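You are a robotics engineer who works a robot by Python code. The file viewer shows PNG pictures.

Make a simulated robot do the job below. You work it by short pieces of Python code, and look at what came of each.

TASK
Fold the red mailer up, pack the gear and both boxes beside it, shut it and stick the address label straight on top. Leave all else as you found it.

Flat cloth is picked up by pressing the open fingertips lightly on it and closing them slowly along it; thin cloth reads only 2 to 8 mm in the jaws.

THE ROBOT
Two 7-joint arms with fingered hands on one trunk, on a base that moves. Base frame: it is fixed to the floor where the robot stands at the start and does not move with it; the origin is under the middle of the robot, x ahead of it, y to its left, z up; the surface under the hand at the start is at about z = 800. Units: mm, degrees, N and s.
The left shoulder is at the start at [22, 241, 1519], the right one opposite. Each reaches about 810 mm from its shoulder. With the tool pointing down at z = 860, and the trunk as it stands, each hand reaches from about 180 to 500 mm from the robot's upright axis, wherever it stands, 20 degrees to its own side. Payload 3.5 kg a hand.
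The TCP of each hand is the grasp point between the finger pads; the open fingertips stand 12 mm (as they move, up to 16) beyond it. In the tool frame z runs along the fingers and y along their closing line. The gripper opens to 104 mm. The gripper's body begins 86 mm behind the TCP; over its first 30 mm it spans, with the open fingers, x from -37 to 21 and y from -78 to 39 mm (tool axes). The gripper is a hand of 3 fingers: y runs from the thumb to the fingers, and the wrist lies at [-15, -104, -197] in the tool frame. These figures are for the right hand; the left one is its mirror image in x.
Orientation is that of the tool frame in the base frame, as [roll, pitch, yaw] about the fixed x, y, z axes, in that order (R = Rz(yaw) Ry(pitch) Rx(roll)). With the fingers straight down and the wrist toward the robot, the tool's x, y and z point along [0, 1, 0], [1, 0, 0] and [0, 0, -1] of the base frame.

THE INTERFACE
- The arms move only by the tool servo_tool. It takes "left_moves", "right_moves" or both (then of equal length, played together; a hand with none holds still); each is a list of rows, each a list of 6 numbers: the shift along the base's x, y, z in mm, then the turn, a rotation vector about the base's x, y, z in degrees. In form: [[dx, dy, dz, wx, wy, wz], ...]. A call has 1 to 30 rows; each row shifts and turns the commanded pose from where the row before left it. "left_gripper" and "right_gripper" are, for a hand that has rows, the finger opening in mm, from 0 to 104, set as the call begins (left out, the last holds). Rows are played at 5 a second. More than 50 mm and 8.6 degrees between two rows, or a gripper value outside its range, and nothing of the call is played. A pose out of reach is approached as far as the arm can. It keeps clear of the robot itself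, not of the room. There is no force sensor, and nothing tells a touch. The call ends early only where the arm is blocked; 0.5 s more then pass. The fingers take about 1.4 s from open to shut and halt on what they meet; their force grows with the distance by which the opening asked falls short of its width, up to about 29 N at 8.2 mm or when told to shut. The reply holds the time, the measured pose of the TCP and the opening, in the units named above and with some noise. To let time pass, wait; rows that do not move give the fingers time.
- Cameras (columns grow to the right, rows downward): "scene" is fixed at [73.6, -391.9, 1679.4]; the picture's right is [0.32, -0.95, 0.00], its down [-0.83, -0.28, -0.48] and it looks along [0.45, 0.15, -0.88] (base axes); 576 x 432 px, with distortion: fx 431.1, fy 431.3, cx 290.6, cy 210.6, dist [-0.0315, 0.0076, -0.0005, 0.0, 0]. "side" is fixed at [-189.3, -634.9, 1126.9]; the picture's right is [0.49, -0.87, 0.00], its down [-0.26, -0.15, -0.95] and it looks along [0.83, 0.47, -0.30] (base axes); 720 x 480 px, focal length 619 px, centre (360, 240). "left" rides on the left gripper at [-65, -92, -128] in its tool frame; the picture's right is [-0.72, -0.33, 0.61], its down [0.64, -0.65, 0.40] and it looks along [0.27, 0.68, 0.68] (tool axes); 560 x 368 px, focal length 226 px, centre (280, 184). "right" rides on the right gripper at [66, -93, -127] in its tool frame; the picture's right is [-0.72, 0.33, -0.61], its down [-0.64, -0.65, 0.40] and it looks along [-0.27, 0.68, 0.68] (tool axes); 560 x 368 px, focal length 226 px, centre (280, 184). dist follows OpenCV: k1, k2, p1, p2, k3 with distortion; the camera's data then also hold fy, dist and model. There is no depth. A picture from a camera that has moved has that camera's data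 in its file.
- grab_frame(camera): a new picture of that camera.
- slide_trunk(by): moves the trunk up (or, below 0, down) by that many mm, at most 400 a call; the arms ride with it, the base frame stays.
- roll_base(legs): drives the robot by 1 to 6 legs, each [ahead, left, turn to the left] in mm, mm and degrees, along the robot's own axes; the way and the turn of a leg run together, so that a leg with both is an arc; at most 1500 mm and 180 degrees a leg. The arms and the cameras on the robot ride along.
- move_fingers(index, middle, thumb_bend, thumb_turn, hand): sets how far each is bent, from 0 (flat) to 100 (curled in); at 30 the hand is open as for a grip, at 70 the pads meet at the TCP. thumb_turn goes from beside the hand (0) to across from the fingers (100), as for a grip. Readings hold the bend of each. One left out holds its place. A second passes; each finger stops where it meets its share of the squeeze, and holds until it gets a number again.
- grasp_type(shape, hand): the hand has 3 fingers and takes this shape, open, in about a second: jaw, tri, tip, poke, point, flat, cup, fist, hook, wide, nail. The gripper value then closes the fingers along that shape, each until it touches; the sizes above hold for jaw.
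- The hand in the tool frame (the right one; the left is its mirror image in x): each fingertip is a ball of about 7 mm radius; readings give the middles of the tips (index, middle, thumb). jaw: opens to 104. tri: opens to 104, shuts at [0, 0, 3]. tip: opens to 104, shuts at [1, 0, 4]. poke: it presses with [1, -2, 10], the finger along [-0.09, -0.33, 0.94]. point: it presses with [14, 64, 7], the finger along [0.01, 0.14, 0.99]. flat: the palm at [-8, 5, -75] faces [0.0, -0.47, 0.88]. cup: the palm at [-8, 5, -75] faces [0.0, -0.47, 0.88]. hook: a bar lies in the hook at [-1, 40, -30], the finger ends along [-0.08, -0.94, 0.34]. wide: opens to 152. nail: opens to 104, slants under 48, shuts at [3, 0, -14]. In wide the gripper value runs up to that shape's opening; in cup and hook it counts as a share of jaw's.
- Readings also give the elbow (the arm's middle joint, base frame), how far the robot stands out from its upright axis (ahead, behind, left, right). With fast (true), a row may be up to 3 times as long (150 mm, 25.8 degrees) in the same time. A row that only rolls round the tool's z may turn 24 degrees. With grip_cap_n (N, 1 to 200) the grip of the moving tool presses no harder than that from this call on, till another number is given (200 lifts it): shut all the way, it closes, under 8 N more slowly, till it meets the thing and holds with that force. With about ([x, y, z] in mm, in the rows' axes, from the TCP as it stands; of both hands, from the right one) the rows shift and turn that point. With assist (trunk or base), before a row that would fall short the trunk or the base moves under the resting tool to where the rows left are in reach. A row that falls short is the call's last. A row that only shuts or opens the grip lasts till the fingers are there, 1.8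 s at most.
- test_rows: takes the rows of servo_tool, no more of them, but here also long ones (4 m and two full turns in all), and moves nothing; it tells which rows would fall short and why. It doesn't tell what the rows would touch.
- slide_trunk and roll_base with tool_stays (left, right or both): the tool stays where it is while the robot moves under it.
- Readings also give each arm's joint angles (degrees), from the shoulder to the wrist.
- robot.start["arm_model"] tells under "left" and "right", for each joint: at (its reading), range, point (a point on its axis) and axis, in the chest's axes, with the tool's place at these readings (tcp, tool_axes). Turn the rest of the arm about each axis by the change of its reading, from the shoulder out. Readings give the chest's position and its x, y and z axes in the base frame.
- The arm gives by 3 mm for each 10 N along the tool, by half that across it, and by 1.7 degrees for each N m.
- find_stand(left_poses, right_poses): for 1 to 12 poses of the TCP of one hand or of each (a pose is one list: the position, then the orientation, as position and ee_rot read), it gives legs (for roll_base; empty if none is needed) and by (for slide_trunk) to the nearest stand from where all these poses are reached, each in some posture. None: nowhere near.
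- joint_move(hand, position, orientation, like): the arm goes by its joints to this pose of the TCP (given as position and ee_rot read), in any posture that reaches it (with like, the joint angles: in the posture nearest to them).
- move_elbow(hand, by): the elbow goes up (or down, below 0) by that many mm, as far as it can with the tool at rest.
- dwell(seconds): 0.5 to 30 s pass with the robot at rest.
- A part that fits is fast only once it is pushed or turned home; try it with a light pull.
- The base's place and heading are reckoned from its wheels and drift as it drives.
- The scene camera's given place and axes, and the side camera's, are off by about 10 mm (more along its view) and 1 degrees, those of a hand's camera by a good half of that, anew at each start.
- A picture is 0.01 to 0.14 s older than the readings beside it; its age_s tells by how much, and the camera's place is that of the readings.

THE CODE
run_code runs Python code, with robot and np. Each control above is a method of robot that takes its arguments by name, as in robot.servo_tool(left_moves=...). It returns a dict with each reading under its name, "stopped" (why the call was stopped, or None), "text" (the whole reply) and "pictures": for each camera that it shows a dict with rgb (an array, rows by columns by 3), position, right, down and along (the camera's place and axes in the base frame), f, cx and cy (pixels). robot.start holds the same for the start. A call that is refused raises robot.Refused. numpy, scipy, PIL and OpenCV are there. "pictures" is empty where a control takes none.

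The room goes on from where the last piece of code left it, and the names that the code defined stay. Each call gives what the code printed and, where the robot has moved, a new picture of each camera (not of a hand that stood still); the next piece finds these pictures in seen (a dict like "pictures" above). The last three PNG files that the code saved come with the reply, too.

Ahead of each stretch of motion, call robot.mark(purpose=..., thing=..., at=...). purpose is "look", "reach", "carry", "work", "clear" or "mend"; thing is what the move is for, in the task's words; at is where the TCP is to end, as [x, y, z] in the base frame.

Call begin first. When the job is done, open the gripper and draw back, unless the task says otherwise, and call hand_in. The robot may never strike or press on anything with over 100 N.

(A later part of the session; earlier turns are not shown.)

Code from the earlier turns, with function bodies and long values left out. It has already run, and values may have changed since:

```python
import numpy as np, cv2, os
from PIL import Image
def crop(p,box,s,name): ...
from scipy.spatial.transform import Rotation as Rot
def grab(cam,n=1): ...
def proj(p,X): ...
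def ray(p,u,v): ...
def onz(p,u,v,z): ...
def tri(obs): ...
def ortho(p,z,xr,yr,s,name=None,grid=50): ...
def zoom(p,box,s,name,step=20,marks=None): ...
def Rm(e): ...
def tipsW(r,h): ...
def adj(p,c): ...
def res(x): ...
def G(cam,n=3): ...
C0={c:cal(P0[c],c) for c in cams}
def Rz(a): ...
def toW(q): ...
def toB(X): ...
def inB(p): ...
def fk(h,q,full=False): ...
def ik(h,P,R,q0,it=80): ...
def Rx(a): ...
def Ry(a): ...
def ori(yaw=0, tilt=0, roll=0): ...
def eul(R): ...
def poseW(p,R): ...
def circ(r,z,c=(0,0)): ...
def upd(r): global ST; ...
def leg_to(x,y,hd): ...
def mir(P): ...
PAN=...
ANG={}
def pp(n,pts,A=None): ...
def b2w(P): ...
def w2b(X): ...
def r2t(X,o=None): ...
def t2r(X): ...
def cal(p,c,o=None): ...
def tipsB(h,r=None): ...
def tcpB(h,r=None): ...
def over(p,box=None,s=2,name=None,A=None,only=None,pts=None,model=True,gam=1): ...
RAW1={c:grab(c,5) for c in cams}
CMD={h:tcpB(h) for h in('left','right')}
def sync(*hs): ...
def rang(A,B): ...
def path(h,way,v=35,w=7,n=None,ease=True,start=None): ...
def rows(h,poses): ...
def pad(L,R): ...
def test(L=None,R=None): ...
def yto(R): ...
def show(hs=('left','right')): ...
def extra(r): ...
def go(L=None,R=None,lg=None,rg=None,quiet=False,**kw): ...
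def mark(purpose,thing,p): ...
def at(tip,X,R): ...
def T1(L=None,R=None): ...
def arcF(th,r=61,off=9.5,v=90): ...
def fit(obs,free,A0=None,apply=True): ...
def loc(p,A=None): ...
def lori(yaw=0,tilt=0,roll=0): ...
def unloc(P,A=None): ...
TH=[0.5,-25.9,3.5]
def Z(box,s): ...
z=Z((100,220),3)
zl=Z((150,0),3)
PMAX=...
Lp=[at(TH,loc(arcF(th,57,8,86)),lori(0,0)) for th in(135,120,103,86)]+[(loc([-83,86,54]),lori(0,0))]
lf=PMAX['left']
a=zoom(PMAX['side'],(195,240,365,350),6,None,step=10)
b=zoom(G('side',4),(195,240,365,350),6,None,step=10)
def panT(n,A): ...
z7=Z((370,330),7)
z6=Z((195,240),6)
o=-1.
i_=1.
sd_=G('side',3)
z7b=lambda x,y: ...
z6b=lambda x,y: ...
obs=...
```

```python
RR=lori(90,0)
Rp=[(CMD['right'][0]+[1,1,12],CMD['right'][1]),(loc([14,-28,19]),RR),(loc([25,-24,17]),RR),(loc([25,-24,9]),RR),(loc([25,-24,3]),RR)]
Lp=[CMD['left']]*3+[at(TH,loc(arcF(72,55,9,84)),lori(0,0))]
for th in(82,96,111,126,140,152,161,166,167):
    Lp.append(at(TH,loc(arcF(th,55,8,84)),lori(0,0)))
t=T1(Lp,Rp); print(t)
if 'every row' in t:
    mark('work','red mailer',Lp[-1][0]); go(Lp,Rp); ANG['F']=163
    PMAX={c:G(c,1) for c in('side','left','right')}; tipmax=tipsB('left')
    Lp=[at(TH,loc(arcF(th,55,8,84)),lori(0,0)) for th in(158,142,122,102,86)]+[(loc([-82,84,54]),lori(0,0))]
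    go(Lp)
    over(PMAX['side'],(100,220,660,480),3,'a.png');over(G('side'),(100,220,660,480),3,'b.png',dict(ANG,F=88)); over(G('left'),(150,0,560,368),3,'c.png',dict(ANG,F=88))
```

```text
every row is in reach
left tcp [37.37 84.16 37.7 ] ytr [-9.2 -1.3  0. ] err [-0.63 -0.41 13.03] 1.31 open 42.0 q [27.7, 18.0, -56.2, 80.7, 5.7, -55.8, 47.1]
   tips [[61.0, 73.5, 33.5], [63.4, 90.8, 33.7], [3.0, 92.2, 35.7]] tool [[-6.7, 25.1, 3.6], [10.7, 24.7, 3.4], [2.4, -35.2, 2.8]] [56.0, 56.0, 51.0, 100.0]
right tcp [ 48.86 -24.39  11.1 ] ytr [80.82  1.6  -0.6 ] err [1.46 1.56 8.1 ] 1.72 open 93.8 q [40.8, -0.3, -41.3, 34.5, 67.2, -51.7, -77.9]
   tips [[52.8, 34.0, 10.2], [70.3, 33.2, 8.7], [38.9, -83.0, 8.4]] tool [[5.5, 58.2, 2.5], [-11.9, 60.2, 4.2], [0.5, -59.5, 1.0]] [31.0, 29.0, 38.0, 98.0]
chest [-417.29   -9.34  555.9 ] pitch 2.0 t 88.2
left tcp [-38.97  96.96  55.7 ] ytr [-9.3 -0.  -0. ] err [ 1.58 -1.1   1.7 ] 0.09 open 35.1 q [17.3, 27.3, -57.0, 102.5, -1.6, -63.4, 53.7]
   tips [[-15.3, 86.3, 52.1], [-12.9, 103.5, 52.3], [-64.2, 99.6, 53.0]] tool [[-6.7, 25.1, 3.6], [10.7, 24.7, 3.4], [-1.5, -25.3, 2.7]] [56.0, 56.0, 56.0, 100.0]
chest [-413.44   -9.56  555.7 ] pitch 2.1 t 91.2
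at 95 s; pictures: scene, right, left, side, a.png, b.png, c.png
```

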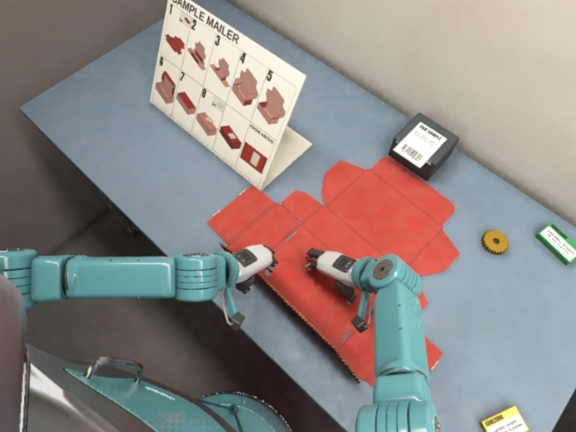

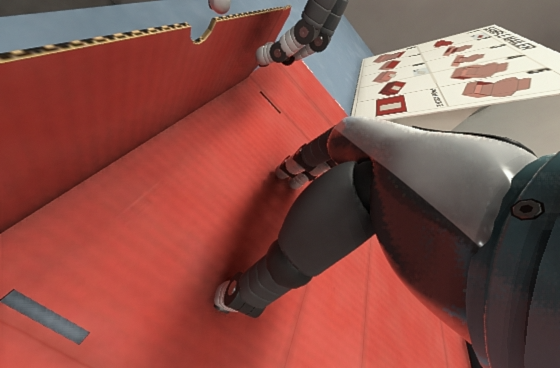

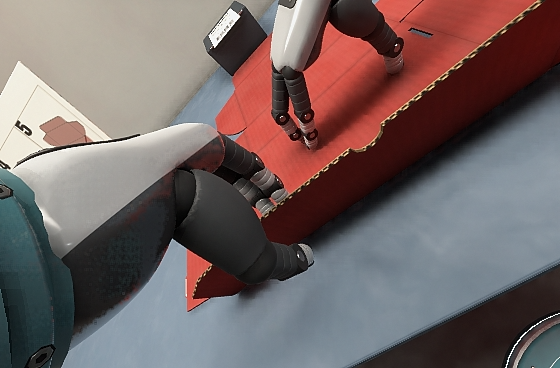

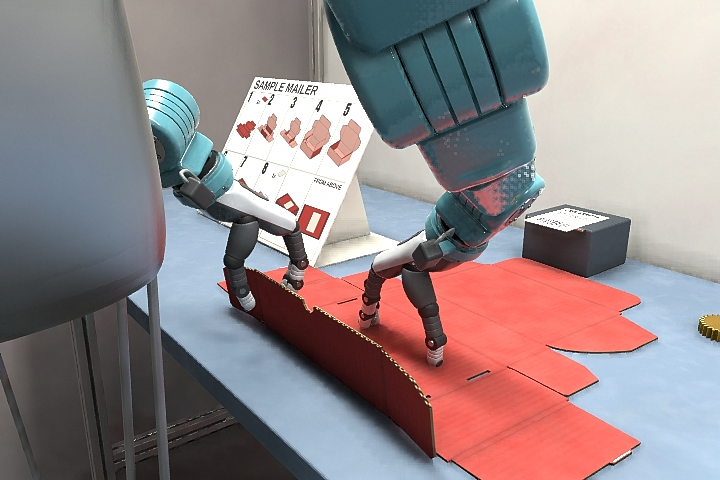

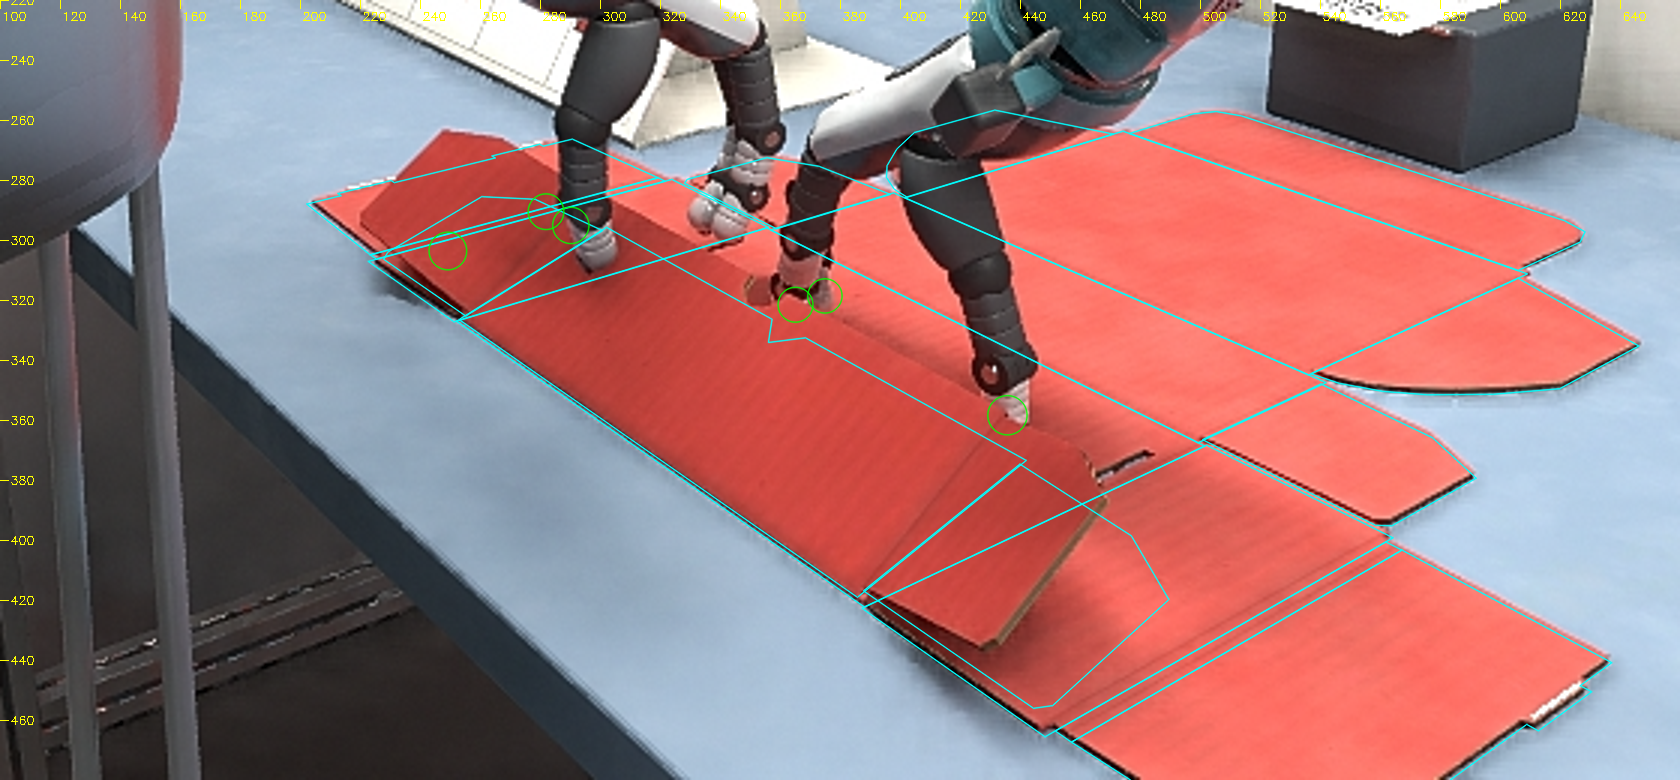

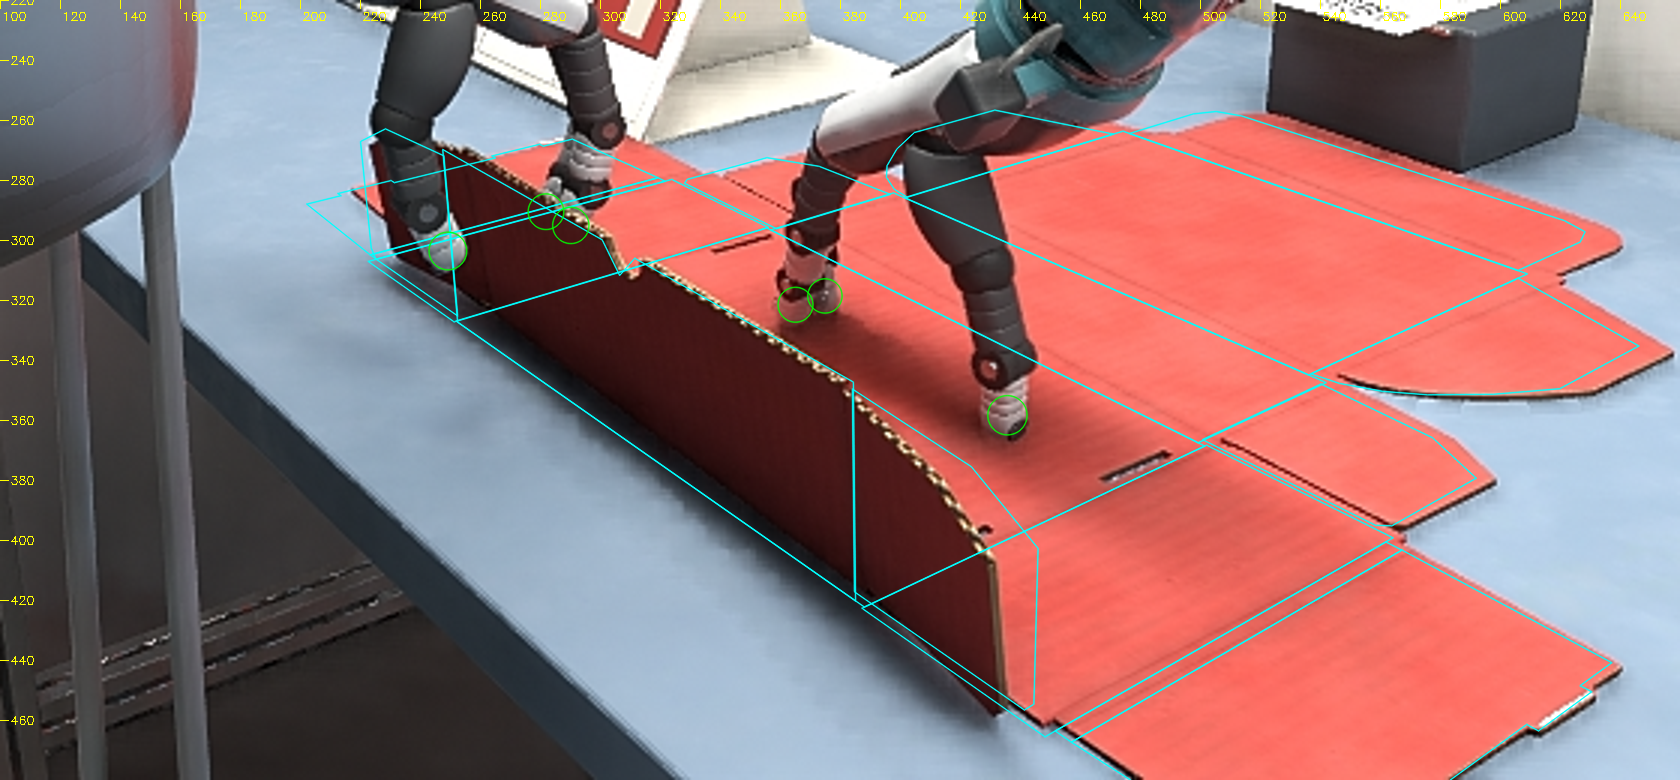

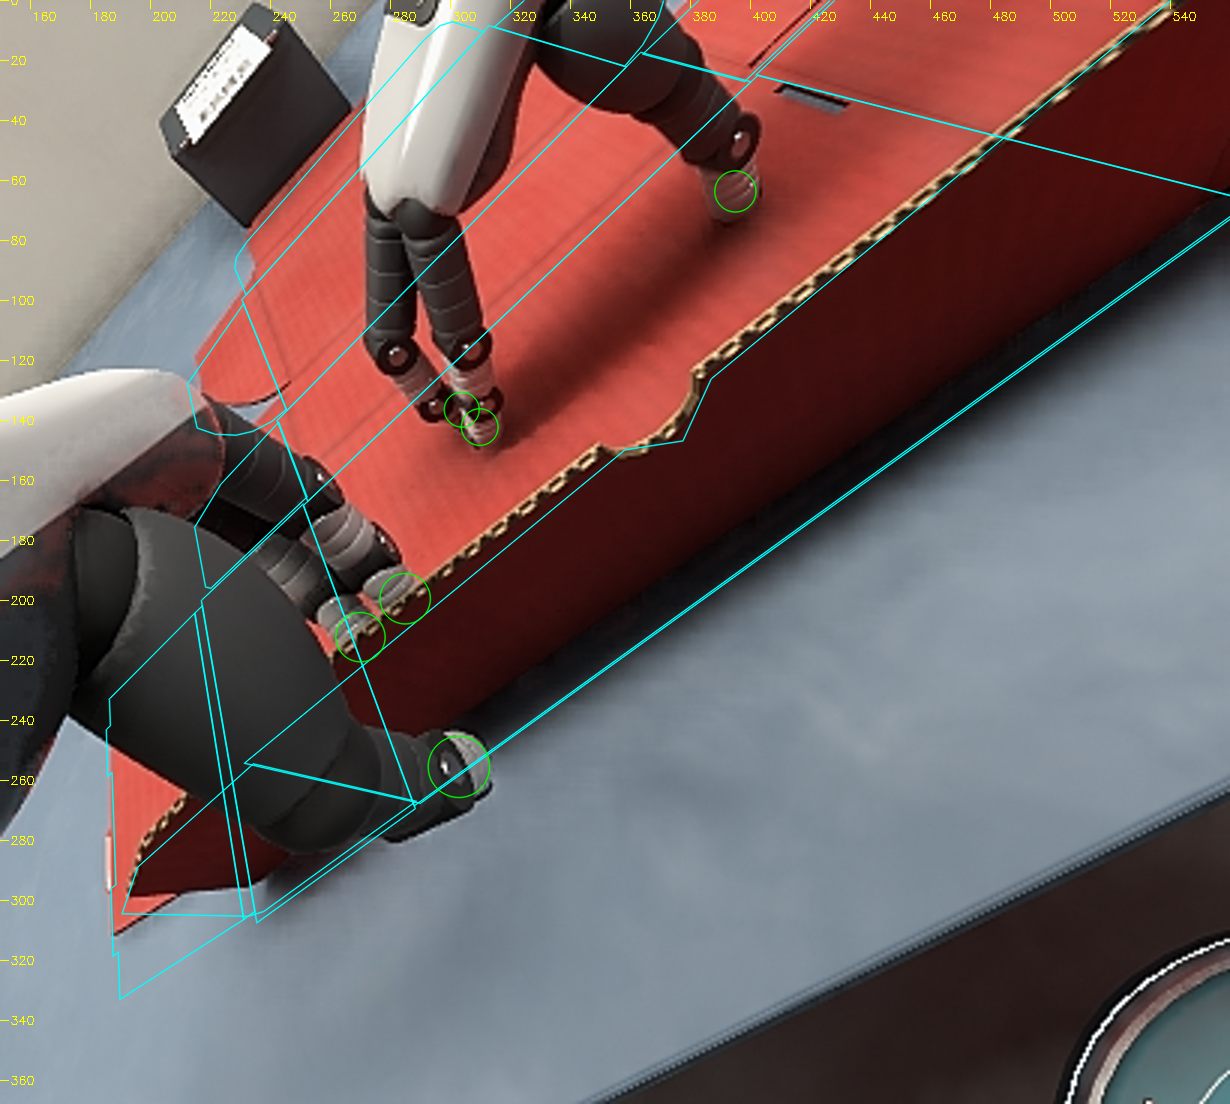

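```python
sc=G('scene',4); sd_=G('side',4)
a=zoom(C0['scene'],(130,0,330,220),4,None); b=zoom(sc,(130,0,330,220),4,None)
Image.fromarray(np.hstack([a,b])).save('a.png')
ortho(inB(sc),802,(-180,460),(-380,340),2,'b.png',grid=20)
zoom(sd_,(200,240,680,480),3.5,'c.png')
```

```text
at 99 s; pictures: a.png, b.png, c.png
```

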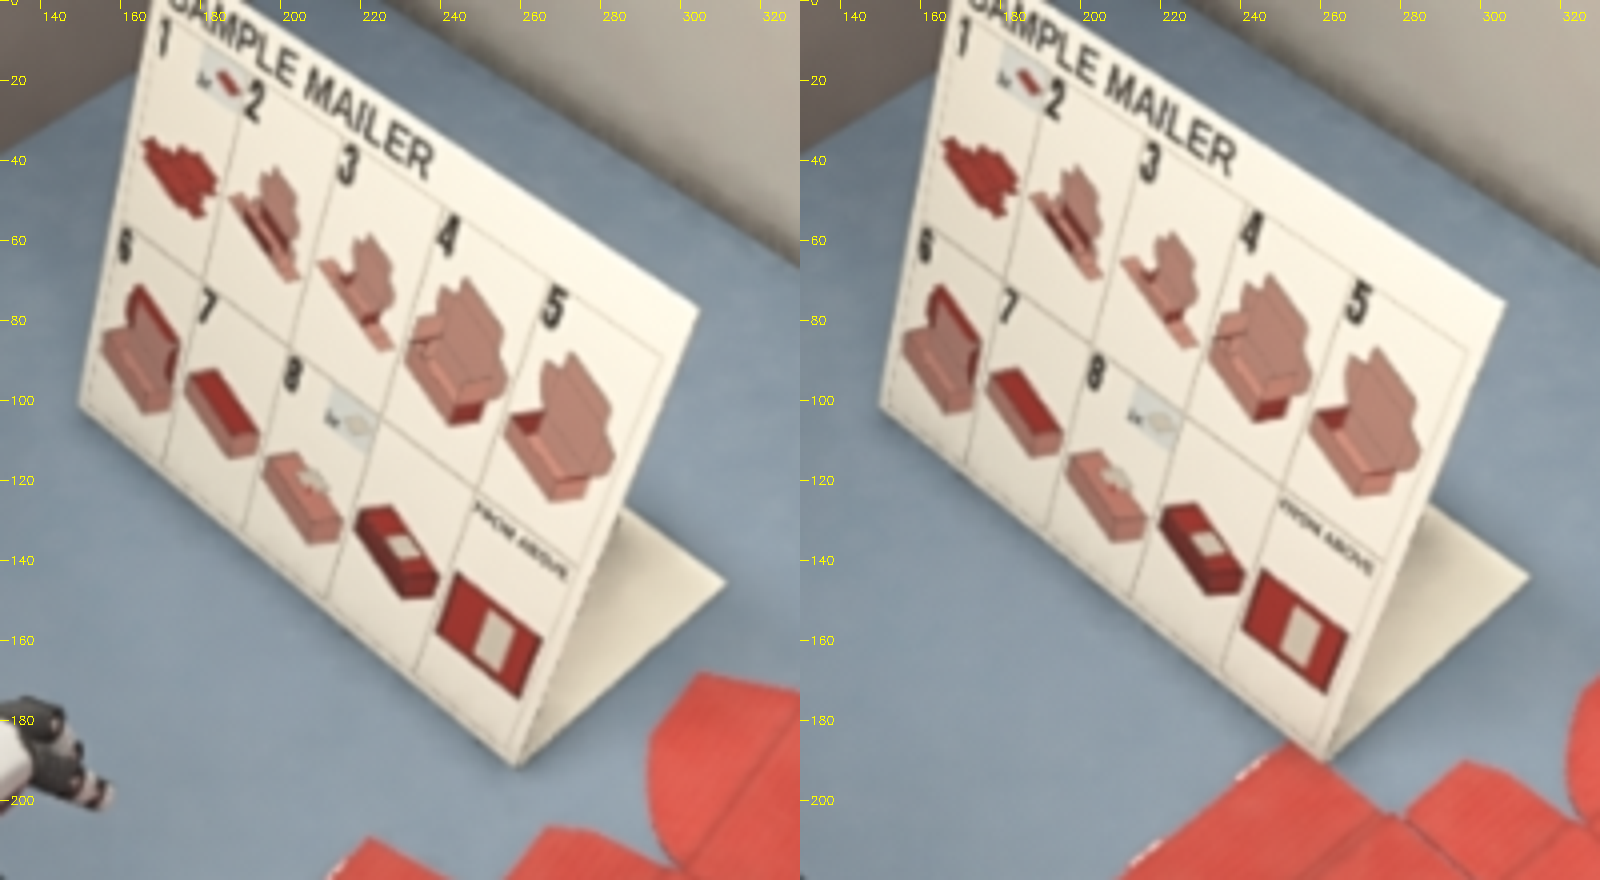

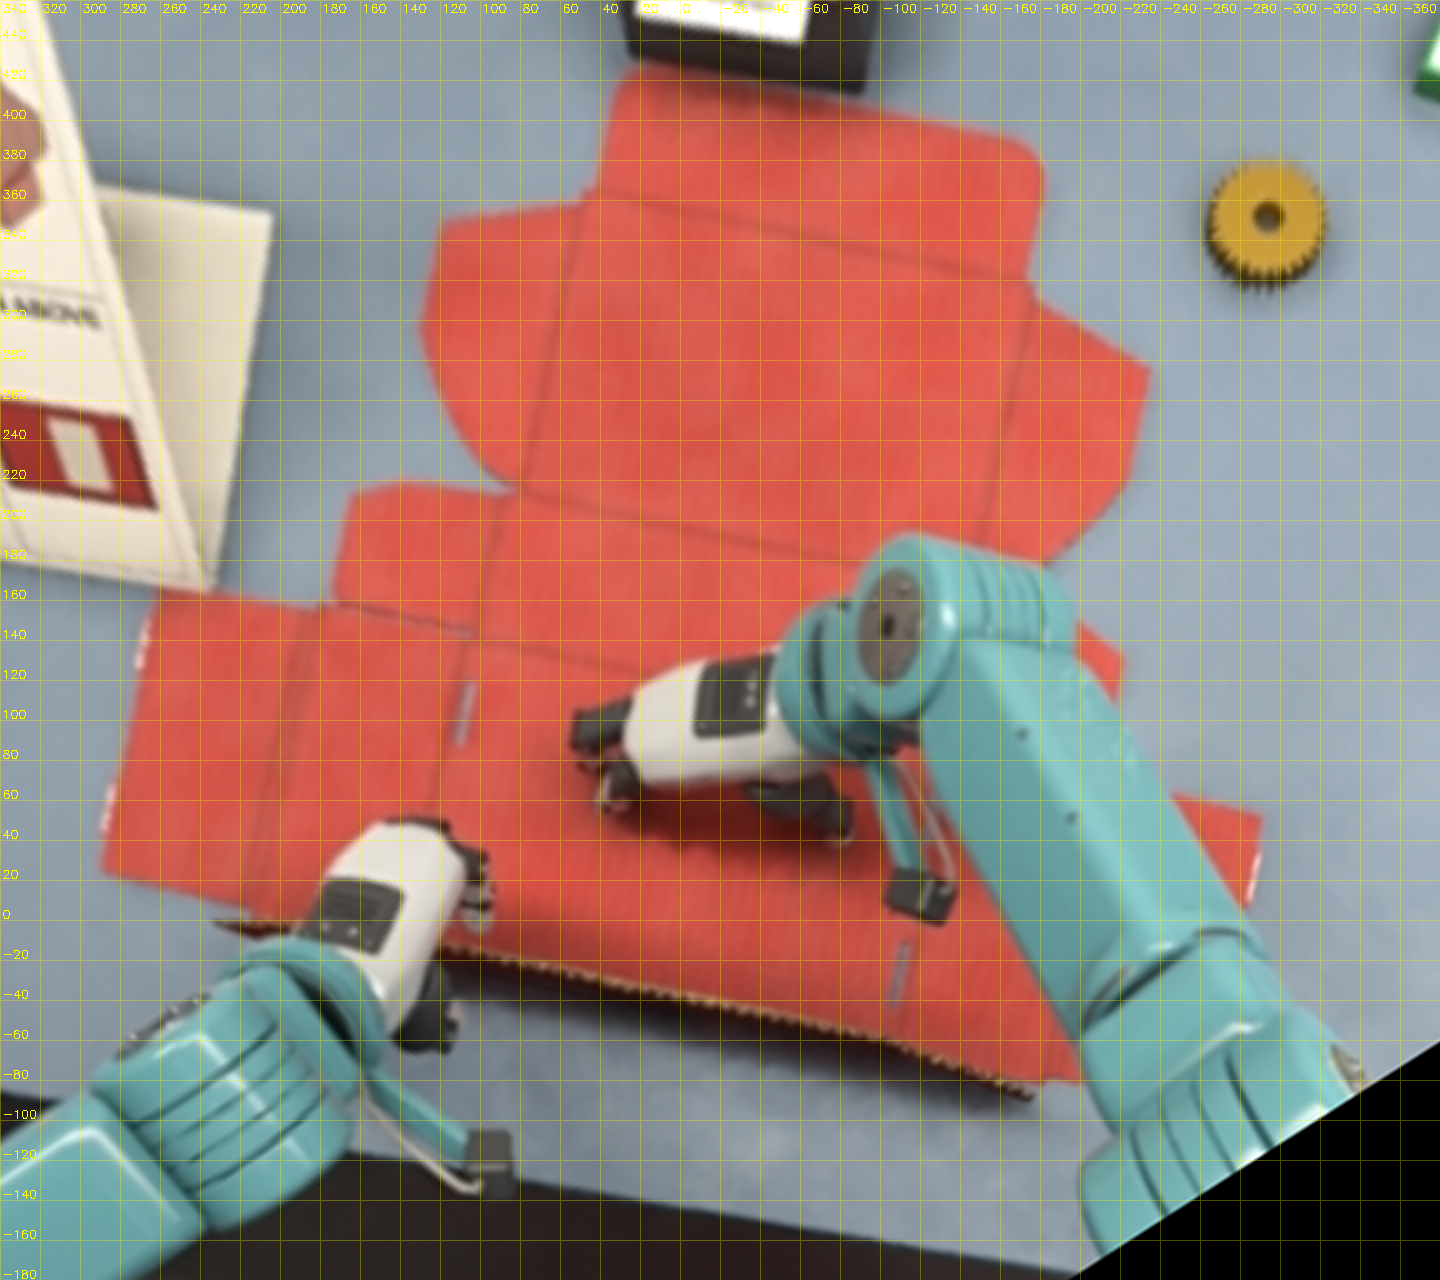

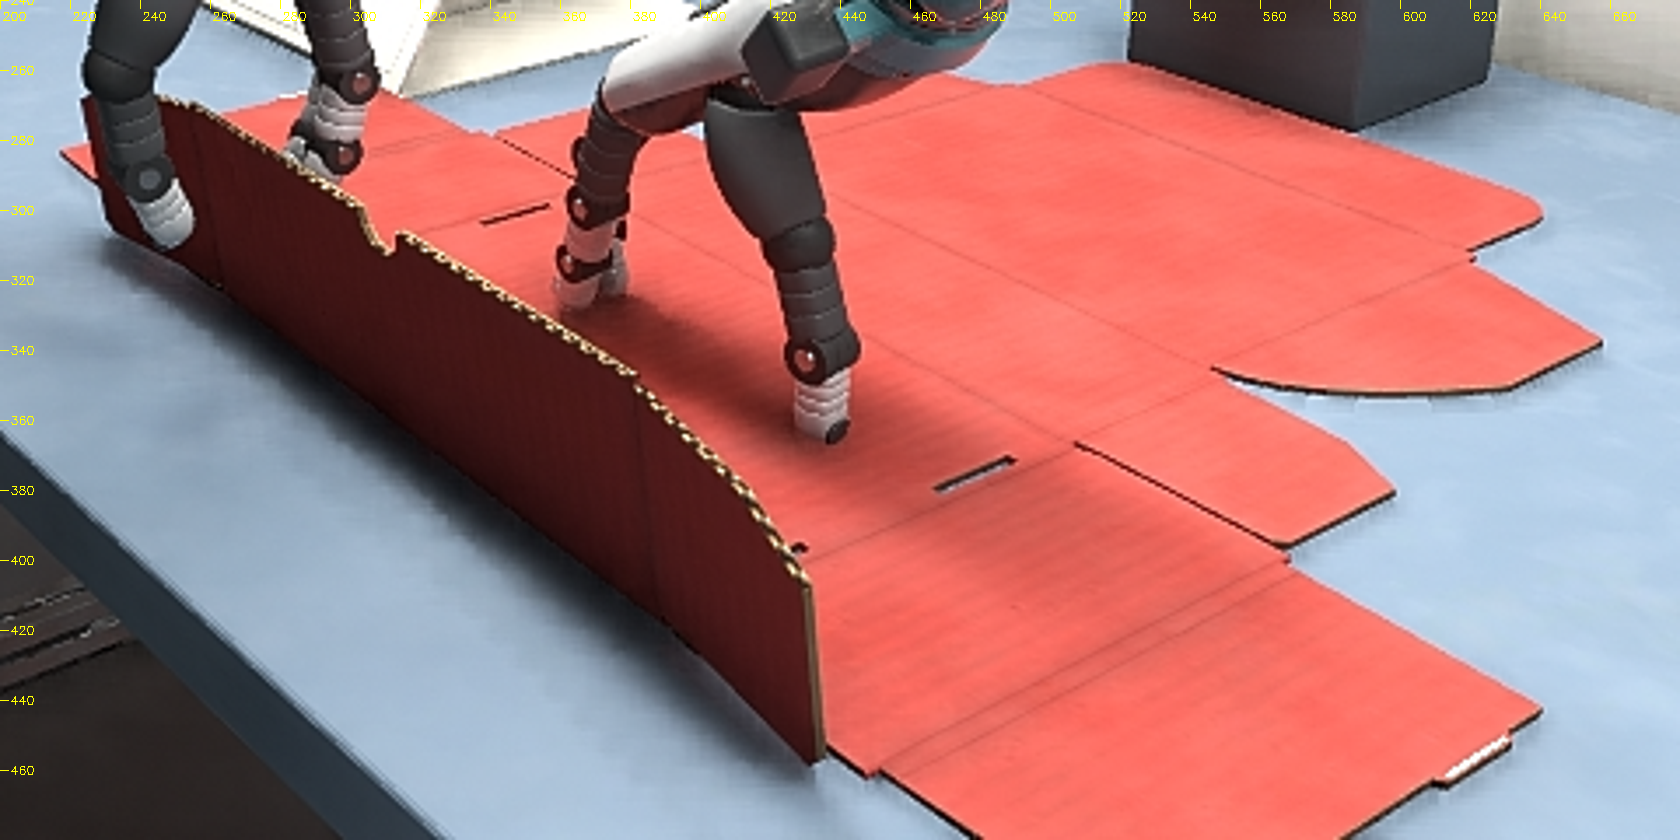

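```python
z35=Z((200,240),3.5)
obs=[(sd_,'base',(42,119.7,1),z35(515,214)),(sd_,'base',(42,-119.7,1),z35(975,474)),(sd_,'iL',(-73.5,281.5,1),z35(59,151)),(sd_,'iR',(73.5,-281.5,1),z35(1543,708)),(sd_,'dR',(280,-181,1),z35(1603,341)),(sd_,'oR',(-81,-203,1),z35(869,775)),(sd_,'eBR',(136.5,-198.5,1),z35(1396,490)),
(sd_,'F',(-155,-10),z35(402,235)),(sd_,'F',(-155,10),z35(361,207)),(sd_,'F',(-155,-123.5),z35(636,374)),(sd_,'eFR',(-136.5,-198.5),z35(806,580)),(sd_,'eFR',(-83,-195,-1),z35(813,765)),(sd_,'eFL',(-136.5,198.5,-1),z35(81,100))]
fit(obs,['du','dv','yaw','F','eFR','eFL'],dict(ANG,F=82))
r1=cal(RAW1['right'],'right'); l1=cal(RAW1['left'],'left'); s0=C0['scene']; d0=C0['side']
OBJ={}
for k,o in dict(yTL=[(r1,149.1,225.1),(s0,482,421)],yTR=[(r1,200.3,212.9),(s0,515.6,405.6),(l1,533.1,28.6)],yBR=[(r1,209.1,238),(s0,529.4,429.6)],
  gTL=[(r1,269.7,90.6),(s0,551.8,222.4)],gBL=[(r1,258,91.4),(s0,538.4,233.6)],gBR=[(r1,276.6,118),(s0,569.6,262.4)],gear=[(r1,223.7,78.3),(s0,496.2,241.2),(l1,347.4,54.6)],
  lTL=[(s0,420.2,121.6),(d0,566.6,207.8)],lTR=[(s0,447.4,139.2),(d0,610,218)],lBR=[(s0,420.2,168.2),(d0,566.6,232)],lBL=[(s0,392.6,149.4),(d0,524.4,220)],
  dispBR=[(s0,426.6,181),(d0,586.6,277.5)],dispTR=[(s0,459.6,138),(d0,630.6,219.6)],dispTL=[(s0,419.4,112.4),(d0,566,204)],cardTop=[(s0,305,77.5),(d0,389,88)]).items():
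    X,e=tri(o); OBJ[k]=w2b(X); print(k,OBJ[k],np.abs(e).max())
print('yBL',w2b(onz(r1,158,256.3,801+OBJ['yTR'][2])),'gTR',w2b(onz(r1,286.3,115.7,801+OBJ['gBL'][2])))
```

```text
{'du': (37.8, 0.4), 'dv': (-0.9, 0.2), 'yaw': (-11.8, 0.1), 'F': (82.8, 0.4), 'eFR': (-7.2, 0.5), 'eFL': (-6.9, 0.8)} res [0.  0.1 0.1 0.3 0.1 0.1 0.5 3.1 0.9 0.2 2.1 0.5 1.6]
yTL [ -27.27 -399.67   14.83] 0.5
yTR [  33.84 -444.17   13.51] 1.0
yBR [   5.58 -477.94   20.22] 0.2
gTL [ 463.76 -385.03    9.73] 0.8
gBL [ 415.49 -366.07   11.1 ] 1.2
gBR [ 382.31 -447.56   14.8 ] 0.8
gear [ 343.18 -290.92   12.8 ] 0.3
lTL [509.89  -6.78  73.77] 0.1
lTR [495.99 -84.39  74.01] 0.3
lBR [383.63 -64.91  71.88] 0.1
lBL [397.54  11.42  72.  ] 1.0
dispBR [414.05 -90.25  -0.44] 0.1
dispTR [ 518.78 -107.9    71.27] 0.2
dispTL [537.5    7.22  72.62] 0.4
cardTop [306.17 210.09 264.83] 0.3
yBL [ -53.88 -435.69   13.51] gTR [ 429.77 -464.22   11.1 ]
at 99 s; pictures: none, as the robot has not moved
```

```python
A2=dict(ANG,du=-30,dv=10,yaw=-22)
def LP(p,yaw=0,tilt=0,roll=0,A=None):
    A=ANG if A is None else A
    R,t=panT('base',A); return (R@np.array(p,float)+t,R@ori(yaw,tilt,roll))
pin=[-86,-50,52]
Lp=path('left',[LP([-87,20,54]),LP(pin)],v=30)
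print(T1(Lp))
Lp2=Lp+path('left',[LP(pin,A=A2)],start=Lp[-1]); print(T1(Lp2))
p,R=LP(pin,A=A2); Rr=Rz(-22)@Rx(-10)@Rz(22)
Lp3=Lp2+path('left',[(p+[0,0,58],Rr@R)],start=Lp2[-1]); print(T1(Lp3))
hold=LP([-25,-45,10],-70,0,20,A2)
Lp4=Lp2+path('left',[LP([-80,-40,110],-20,0,5,A2),LP([-35,-45,100],-60,0,15,A2),hold],start=Lp2[-1]); print(T1(Lp4))
FT=[10,103,-20]
def flat(p,yaw=90,tilt=15,roll=0,A=None,tip=FT):
    P,R=LP(p,yaw,tilt,roll,A); return at(tip,P,R)
K=[flat([135,-225,25],A=A2),flat([135,-105,14],A=A2),flat([88,-105,62],A=A2),flat([35,-105,42],A=A2),flat([-100,-170,50],A=A2),flat([-70,-275,-12],60,A=A2)]
for k in K: print(k[0],T1(R=path('right',[([30,-200,120],lori(90,8)),k])))
print(robot.find_stand(left_poses=[poseW(*k) for k in(Lp2[-1],Lp3[-1],hold)],right_poses=[poseW(*k) for k in K])['text'])
```

```text
every row is in reach
every row is in reach
every row is in reach
every row is in reach
[ -15.18 -340.38  -20.98] every row is in reach
[  29.78 -229.12  -31.98] every row is in reach
[ -13.8  -211.51   16.02] every row is in reach
[ -62.94 -191.66   -3.98] every row is in reach
[-212.46 -201.35    4.02] every row is in reach
[-266.08 -284.7   -57.98] every row is in reach
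legs: [[0.0, -75.0, 0.0]]
by: -100.0
at 103 s; pictures: scene, side
```

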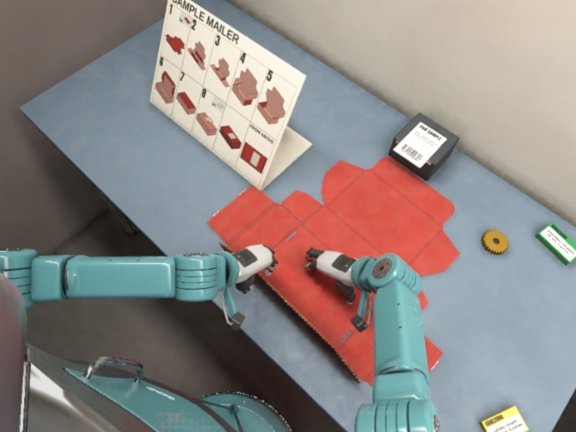

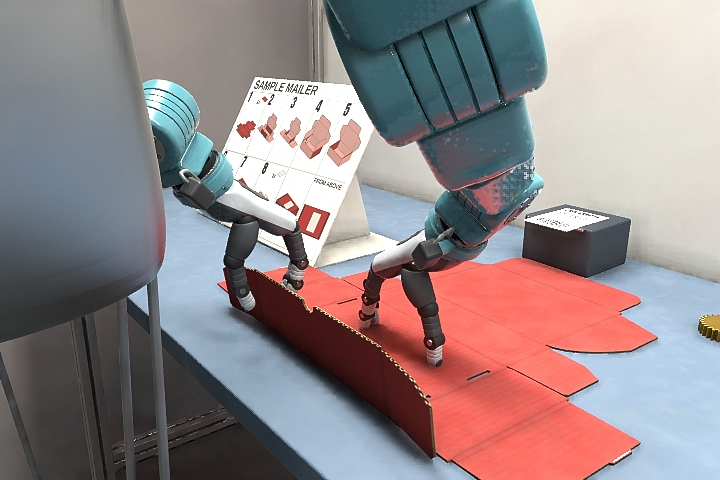

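```python
pre=flat([135,-235,25],A=A2)
Rp=path('right',[(CMD['right'][0]+[0,-8,45],CMD['right'][1]),([22,-210,95],ori(73,8)),(pre[0]+[0,0,92],pre[1])],n=12,v=40)
Lp=[CMD['left']]*3+path('left',[LP([-87,60,54]),LP([-87.5,0,54]),LP([-87.5,-50,52])],n=9)
t=T1(Lp,Rp); print(t)
if 'every row' in t:
    mark('reach','red mailer',Lp[-1][0]); go(Lp,Rp)
    r=upd(robot.grasp_type(shape='flat',hand='right')); extra(r)
    r=upd(robot.slide_trunk(by=-70,tool_stays='left')); extra(r)
    CMD['right']=(CMD['right'][0]+[0,0,-70],CMD['right'][1]); show()
    over(G('side'),(100,150,720,480),2.5,'a.png');over(G('left'),(150,0,560,368),3,'b.png')
```

```text
every row is in reach
left tcp [-56.65 -32.6   52.9 ] ytr [-11.8  -0.1  -0.2] err [ 1.4  -0.69  0.9 ] 0.23 open 35.2 q [19.2, 7.7, -63.4, 90.7, -11.0, -68.8, 55.5]
   tips [[-33.5, -44.3, 49.3], [-30.3, -27.2, 49.4], [-80.9, -28.3, 50.2]] tool [[-6.7, 25.1, 3.6], [10.7, 24.7, 3.4], [-0.7, -24.6, 2.7]] [56.0, 56.0, 56.0, 100.0]
right tcp [ -19.62 -348.59   71.4 ] ytr [68.23 15.3  -0.1 ] err [-0.7   1.06  0.38] 0.37 open 99.9 q [12.6, 42.0, -14.0, 65.0, 101.1, -67.8, -95.0]
   tips [[-3.7, -293.8, 84.3], [12.6, -298.1, 83.3], [-40.2, -401.9, 55.6]] tool [[5.5, 58.2, 2.5], [-11.2, 59.9, 4.1], [-0.7, -59.3, 0.2]] [31.0, 30.0, 15.0, 97.0]
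chest [-410.24   -9.63  556.2 ] pitch 2.1 t 108.7
left tcp [-56.07 -32.87  52.8 ] ytr [-11.8  -0.1  -0.2] err [ 1.98 -0.96  0.8 ] 0.23 open 35.2 q [22.2, 8.6, -62.4, 105.5, -8.6, -82.9, 52.0]
   tips [[-32.9, -44.6, 49.2], [-29.7, -27.5, 49.3], [-80.3, -28.5, 50.1]] tool [[-6.7, 25.1, 3.6], [10.7, 24.7, 3.4], [-0.7, -24.6, 2.7]] [56.0, 56.0, 56.0, 100.0]
right tcp [ -19.25 -350.15    1.5 ] ytr [68.23 15.3  -0.1 ] err [-0.33 -0.49  0.48] 0.37 open 0.0 q [10.2, 35.8, -0.5, 68.2, 90.3, -75.0, -93.5]
   tips [[1.6, -267.8, 45.3], [26.4, -263.8, 47.5], [-40.6, -296.2, 61.8]] tool [[11.2, 92.8, -20.0], [-10.4, 105.8, -18.7], [39.8, 56.6, -47.1]] [2.0, 0.0, 32.0, 0.0]
chest [-398.92   -8.83  486.6 ] pitch 4.0 t 111.4
at 111 s; pictures: scene, right, left, side, a.png, b.png
```

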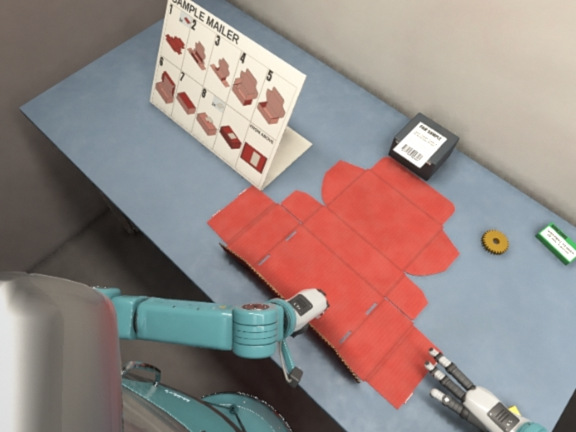

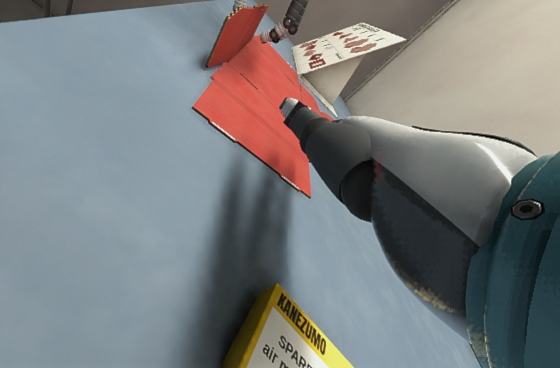

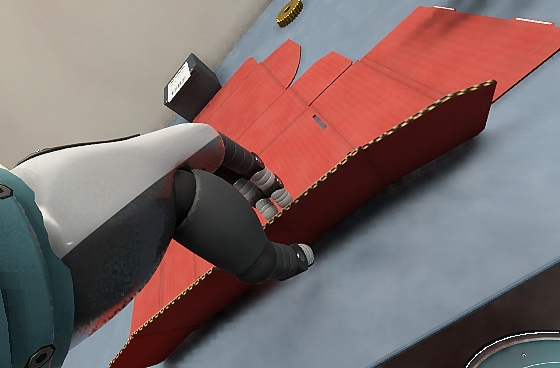

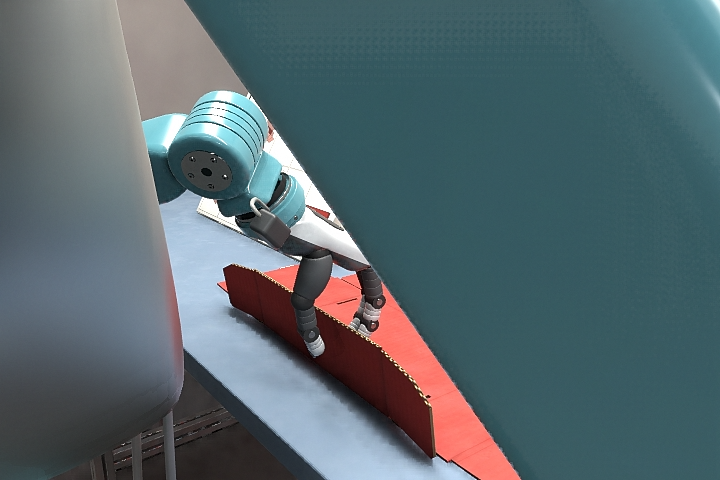

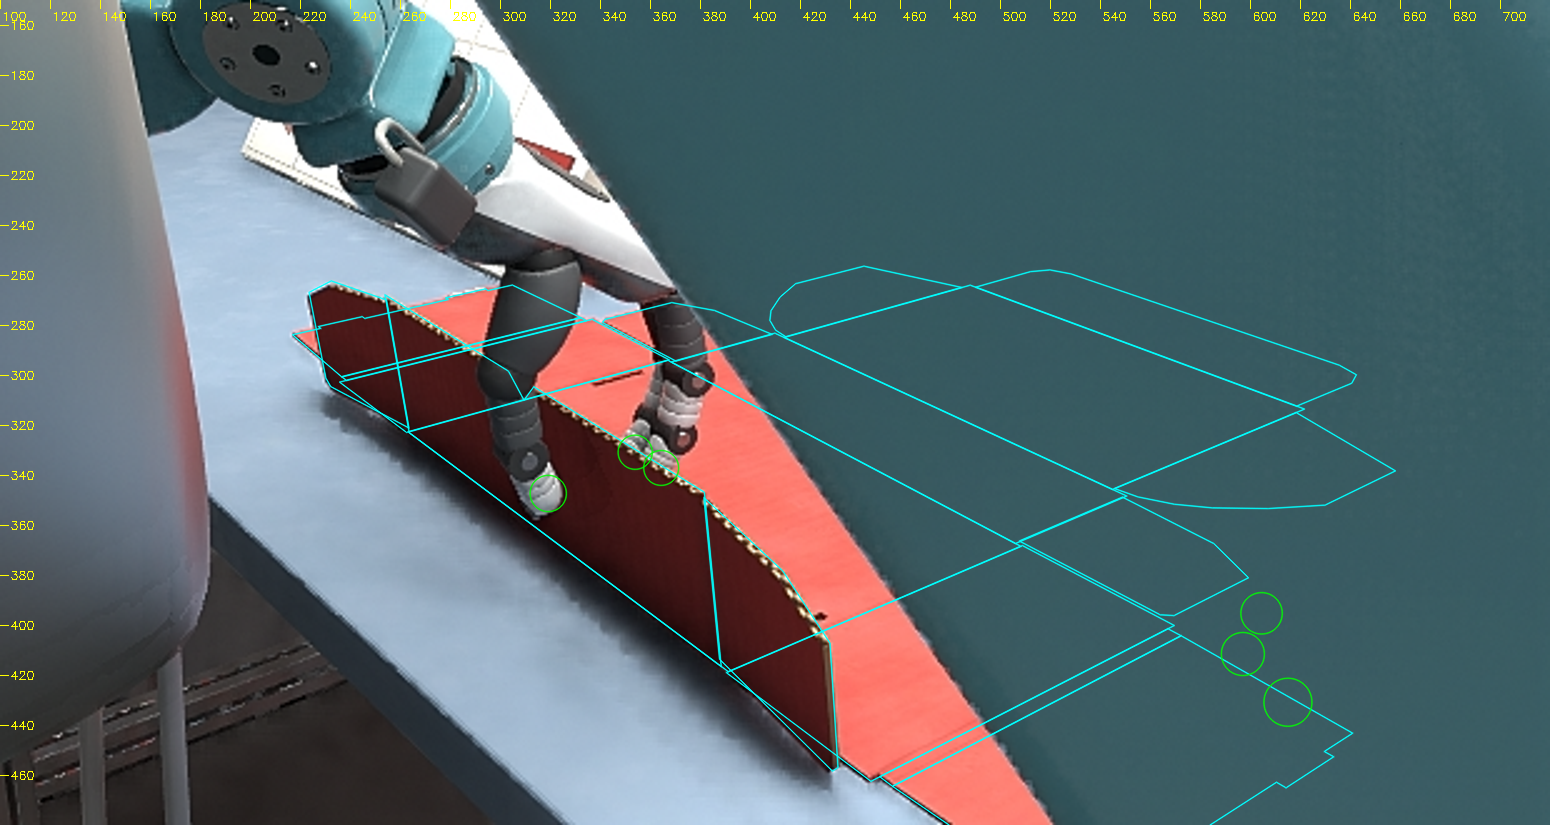

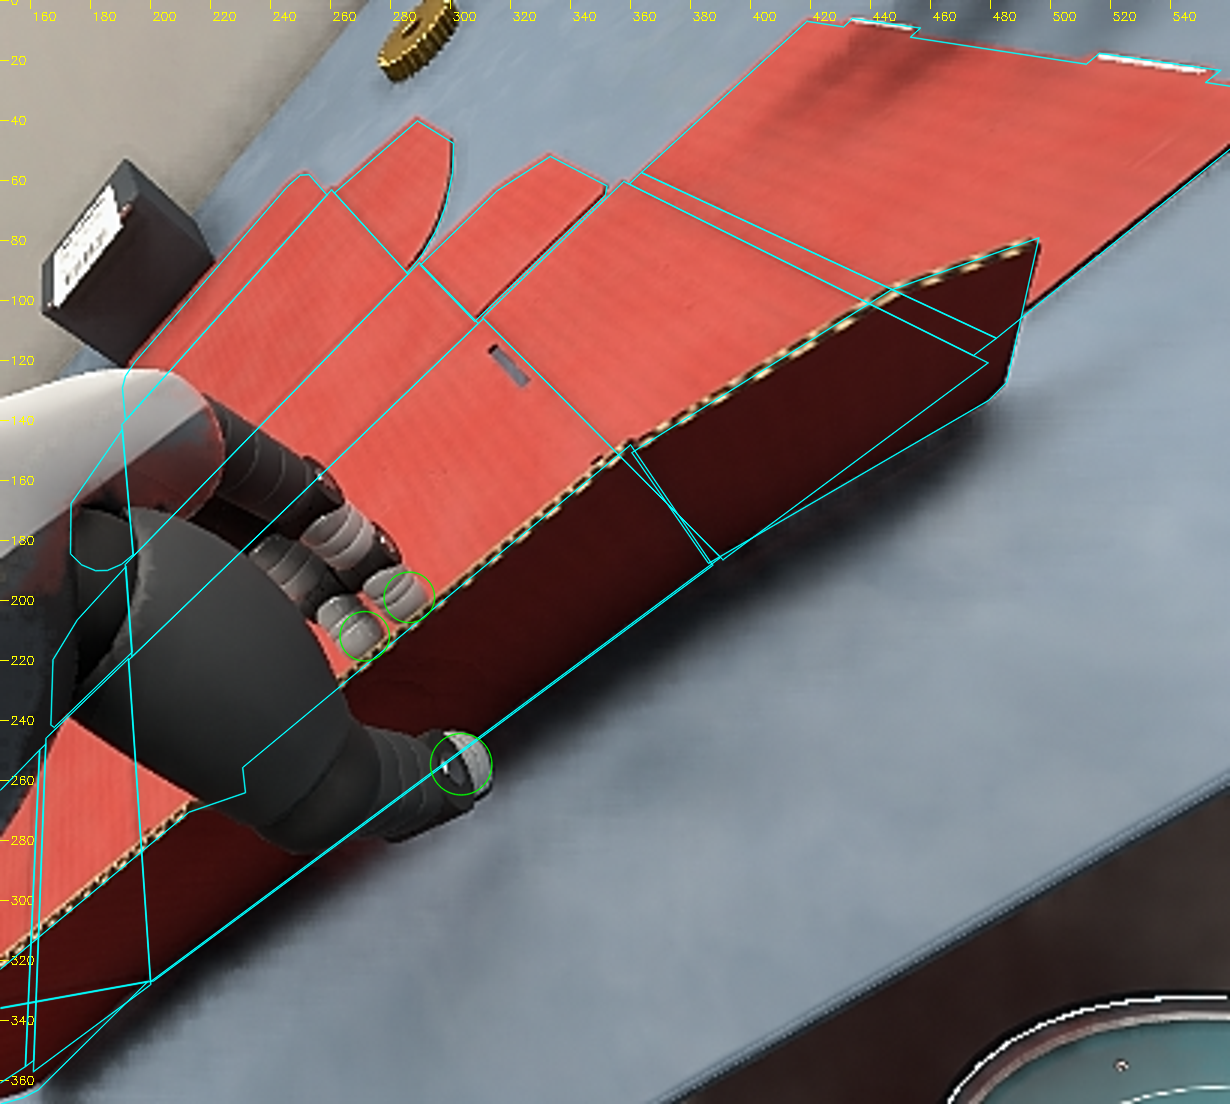

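```python
IT=[11.2,92.8,-20.0]
pin=[-87.5,-50,52]
p,R=LP(pin,A=A2); Rr=Rz(-22)@Ry(5)@Rx(-10)@Rz(22)
p1,R1=LP(pin,A=dict(A2,du=0,dv=4,yaw=-15.5))
Lp=[CMD['left']]*4+path('left',[(p1+[0,0,3],R1),(p+[0,0,12],R),(p+[0,0,58],Rr@R)],v=18,w=4)
pre=flat([166,-228,50],90,0,0,A2,IT)
Rp=path('right',[pre],n=6)
t=T1(Lp,Rp); print(t,len(Lp))
if 'every row' in t:
    mark('carry','red mailer',Lp[-1][0]); go(Lp,Rp,lg=0)
    r=upd(robot.move_fingers(middle=100,thumb_bend=92,thumb_turn=100,hand='right')); extra(r); show()
    ANG.update(A2); ANG.update(roll=-10,pitch=5,dw=44,dv=1,du=-38)
    over(G('scene'),(170,140,520,432),3.5,'a.png');over(G('right'),None,2.5,'b.png');over(G('left'),None,2.5,'c.png')
```

```text
every row is in reach 13
left tcp [-127.24   -0.98  112.  ] ytr [-22.21  -5.12 -10.14] err [2.62 2.6  2.  ] 0.27 open 0.3 q [19.0, 20.3, -57.8, 129.2, 9.4, -88.5, 47.0]
   tips [[-125.6, -8.5, 109.4], [-118.8, 9.6, 106.4], [-135.0, 1.8, 110.3]] tool [[-5.8, 4.6, 3.3], [13.7, 4.3, 2.9], [0.1, -8.1, 2.5]] [71.0, 71.0, 70.0, 100.0]
right tcp [  13.91 -354.9    30.9 ] ytr [68.2  0.4 -0.1] err [-0.21 -1.08  0.9 ] 0.46 open 0.0 q [18.7, 39.0, -9.7, 75.7, 75.9, -75.5, -74.9]
   tips [[37.9, -264.7, 51.5], [62.8, -260.6, 50.4], [-2.2, -287.8, 78.3]] tool [[11.2, 92.8, -20.0], [-10.4, 105.8, -18.7], [39.8, 56.6, -47.1]] [2.0, 0.0, 32.0, 0.0]
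chest [-399.22   -8.9   486.5 ] pitch 4.0 t 114.5
left tcp [-127.21   -1.08  111.8 ] ytr [-22.14  -5.22 -10.24] err [2.64 2.5  1.8 ] 0.35 open 0.3 q [19.0, 20.3, -57.7, 129.2, 9.5, -88.4, 47.0]
   tips [[-125.5, -8.6, 109.2], [-118.8, 9.5, 106.1], [-135.0, 1.7, 110.1]] tool [[-5.8, 4.6, 3.3], [13.7, 4.3, 2.9], [0.1, -8.1, 2.5]] [71.0, 71.0, 70.0, 100.0]
right tcp [  13.98 -354.78   30.9 ] ytr [68.2  0.4 -0.1] err [-0.14 -0.96  0.9 ] 0.46 open 57.1 q [18.7, 39.0, -9.7, 75.7, 75.9, -75.5, -74.9]
   tips [[38.0, -264.6, 51.5], [37.0, -325.6, 23.9], [-17.4, -307.8, 67.7]] tool [[11.2, 92.8, -20.0], [-10.5, 35.6, 7.3], [46.5, 32.2, -36.7]] [2.0, 46.0, 96.0, 28.0]
chest [-399.12   -8.87  486.5 ] pitch 4.0 t 115.9
at 116 s; pictures: scene, right, left, side, a.png, b.png, c.png
```

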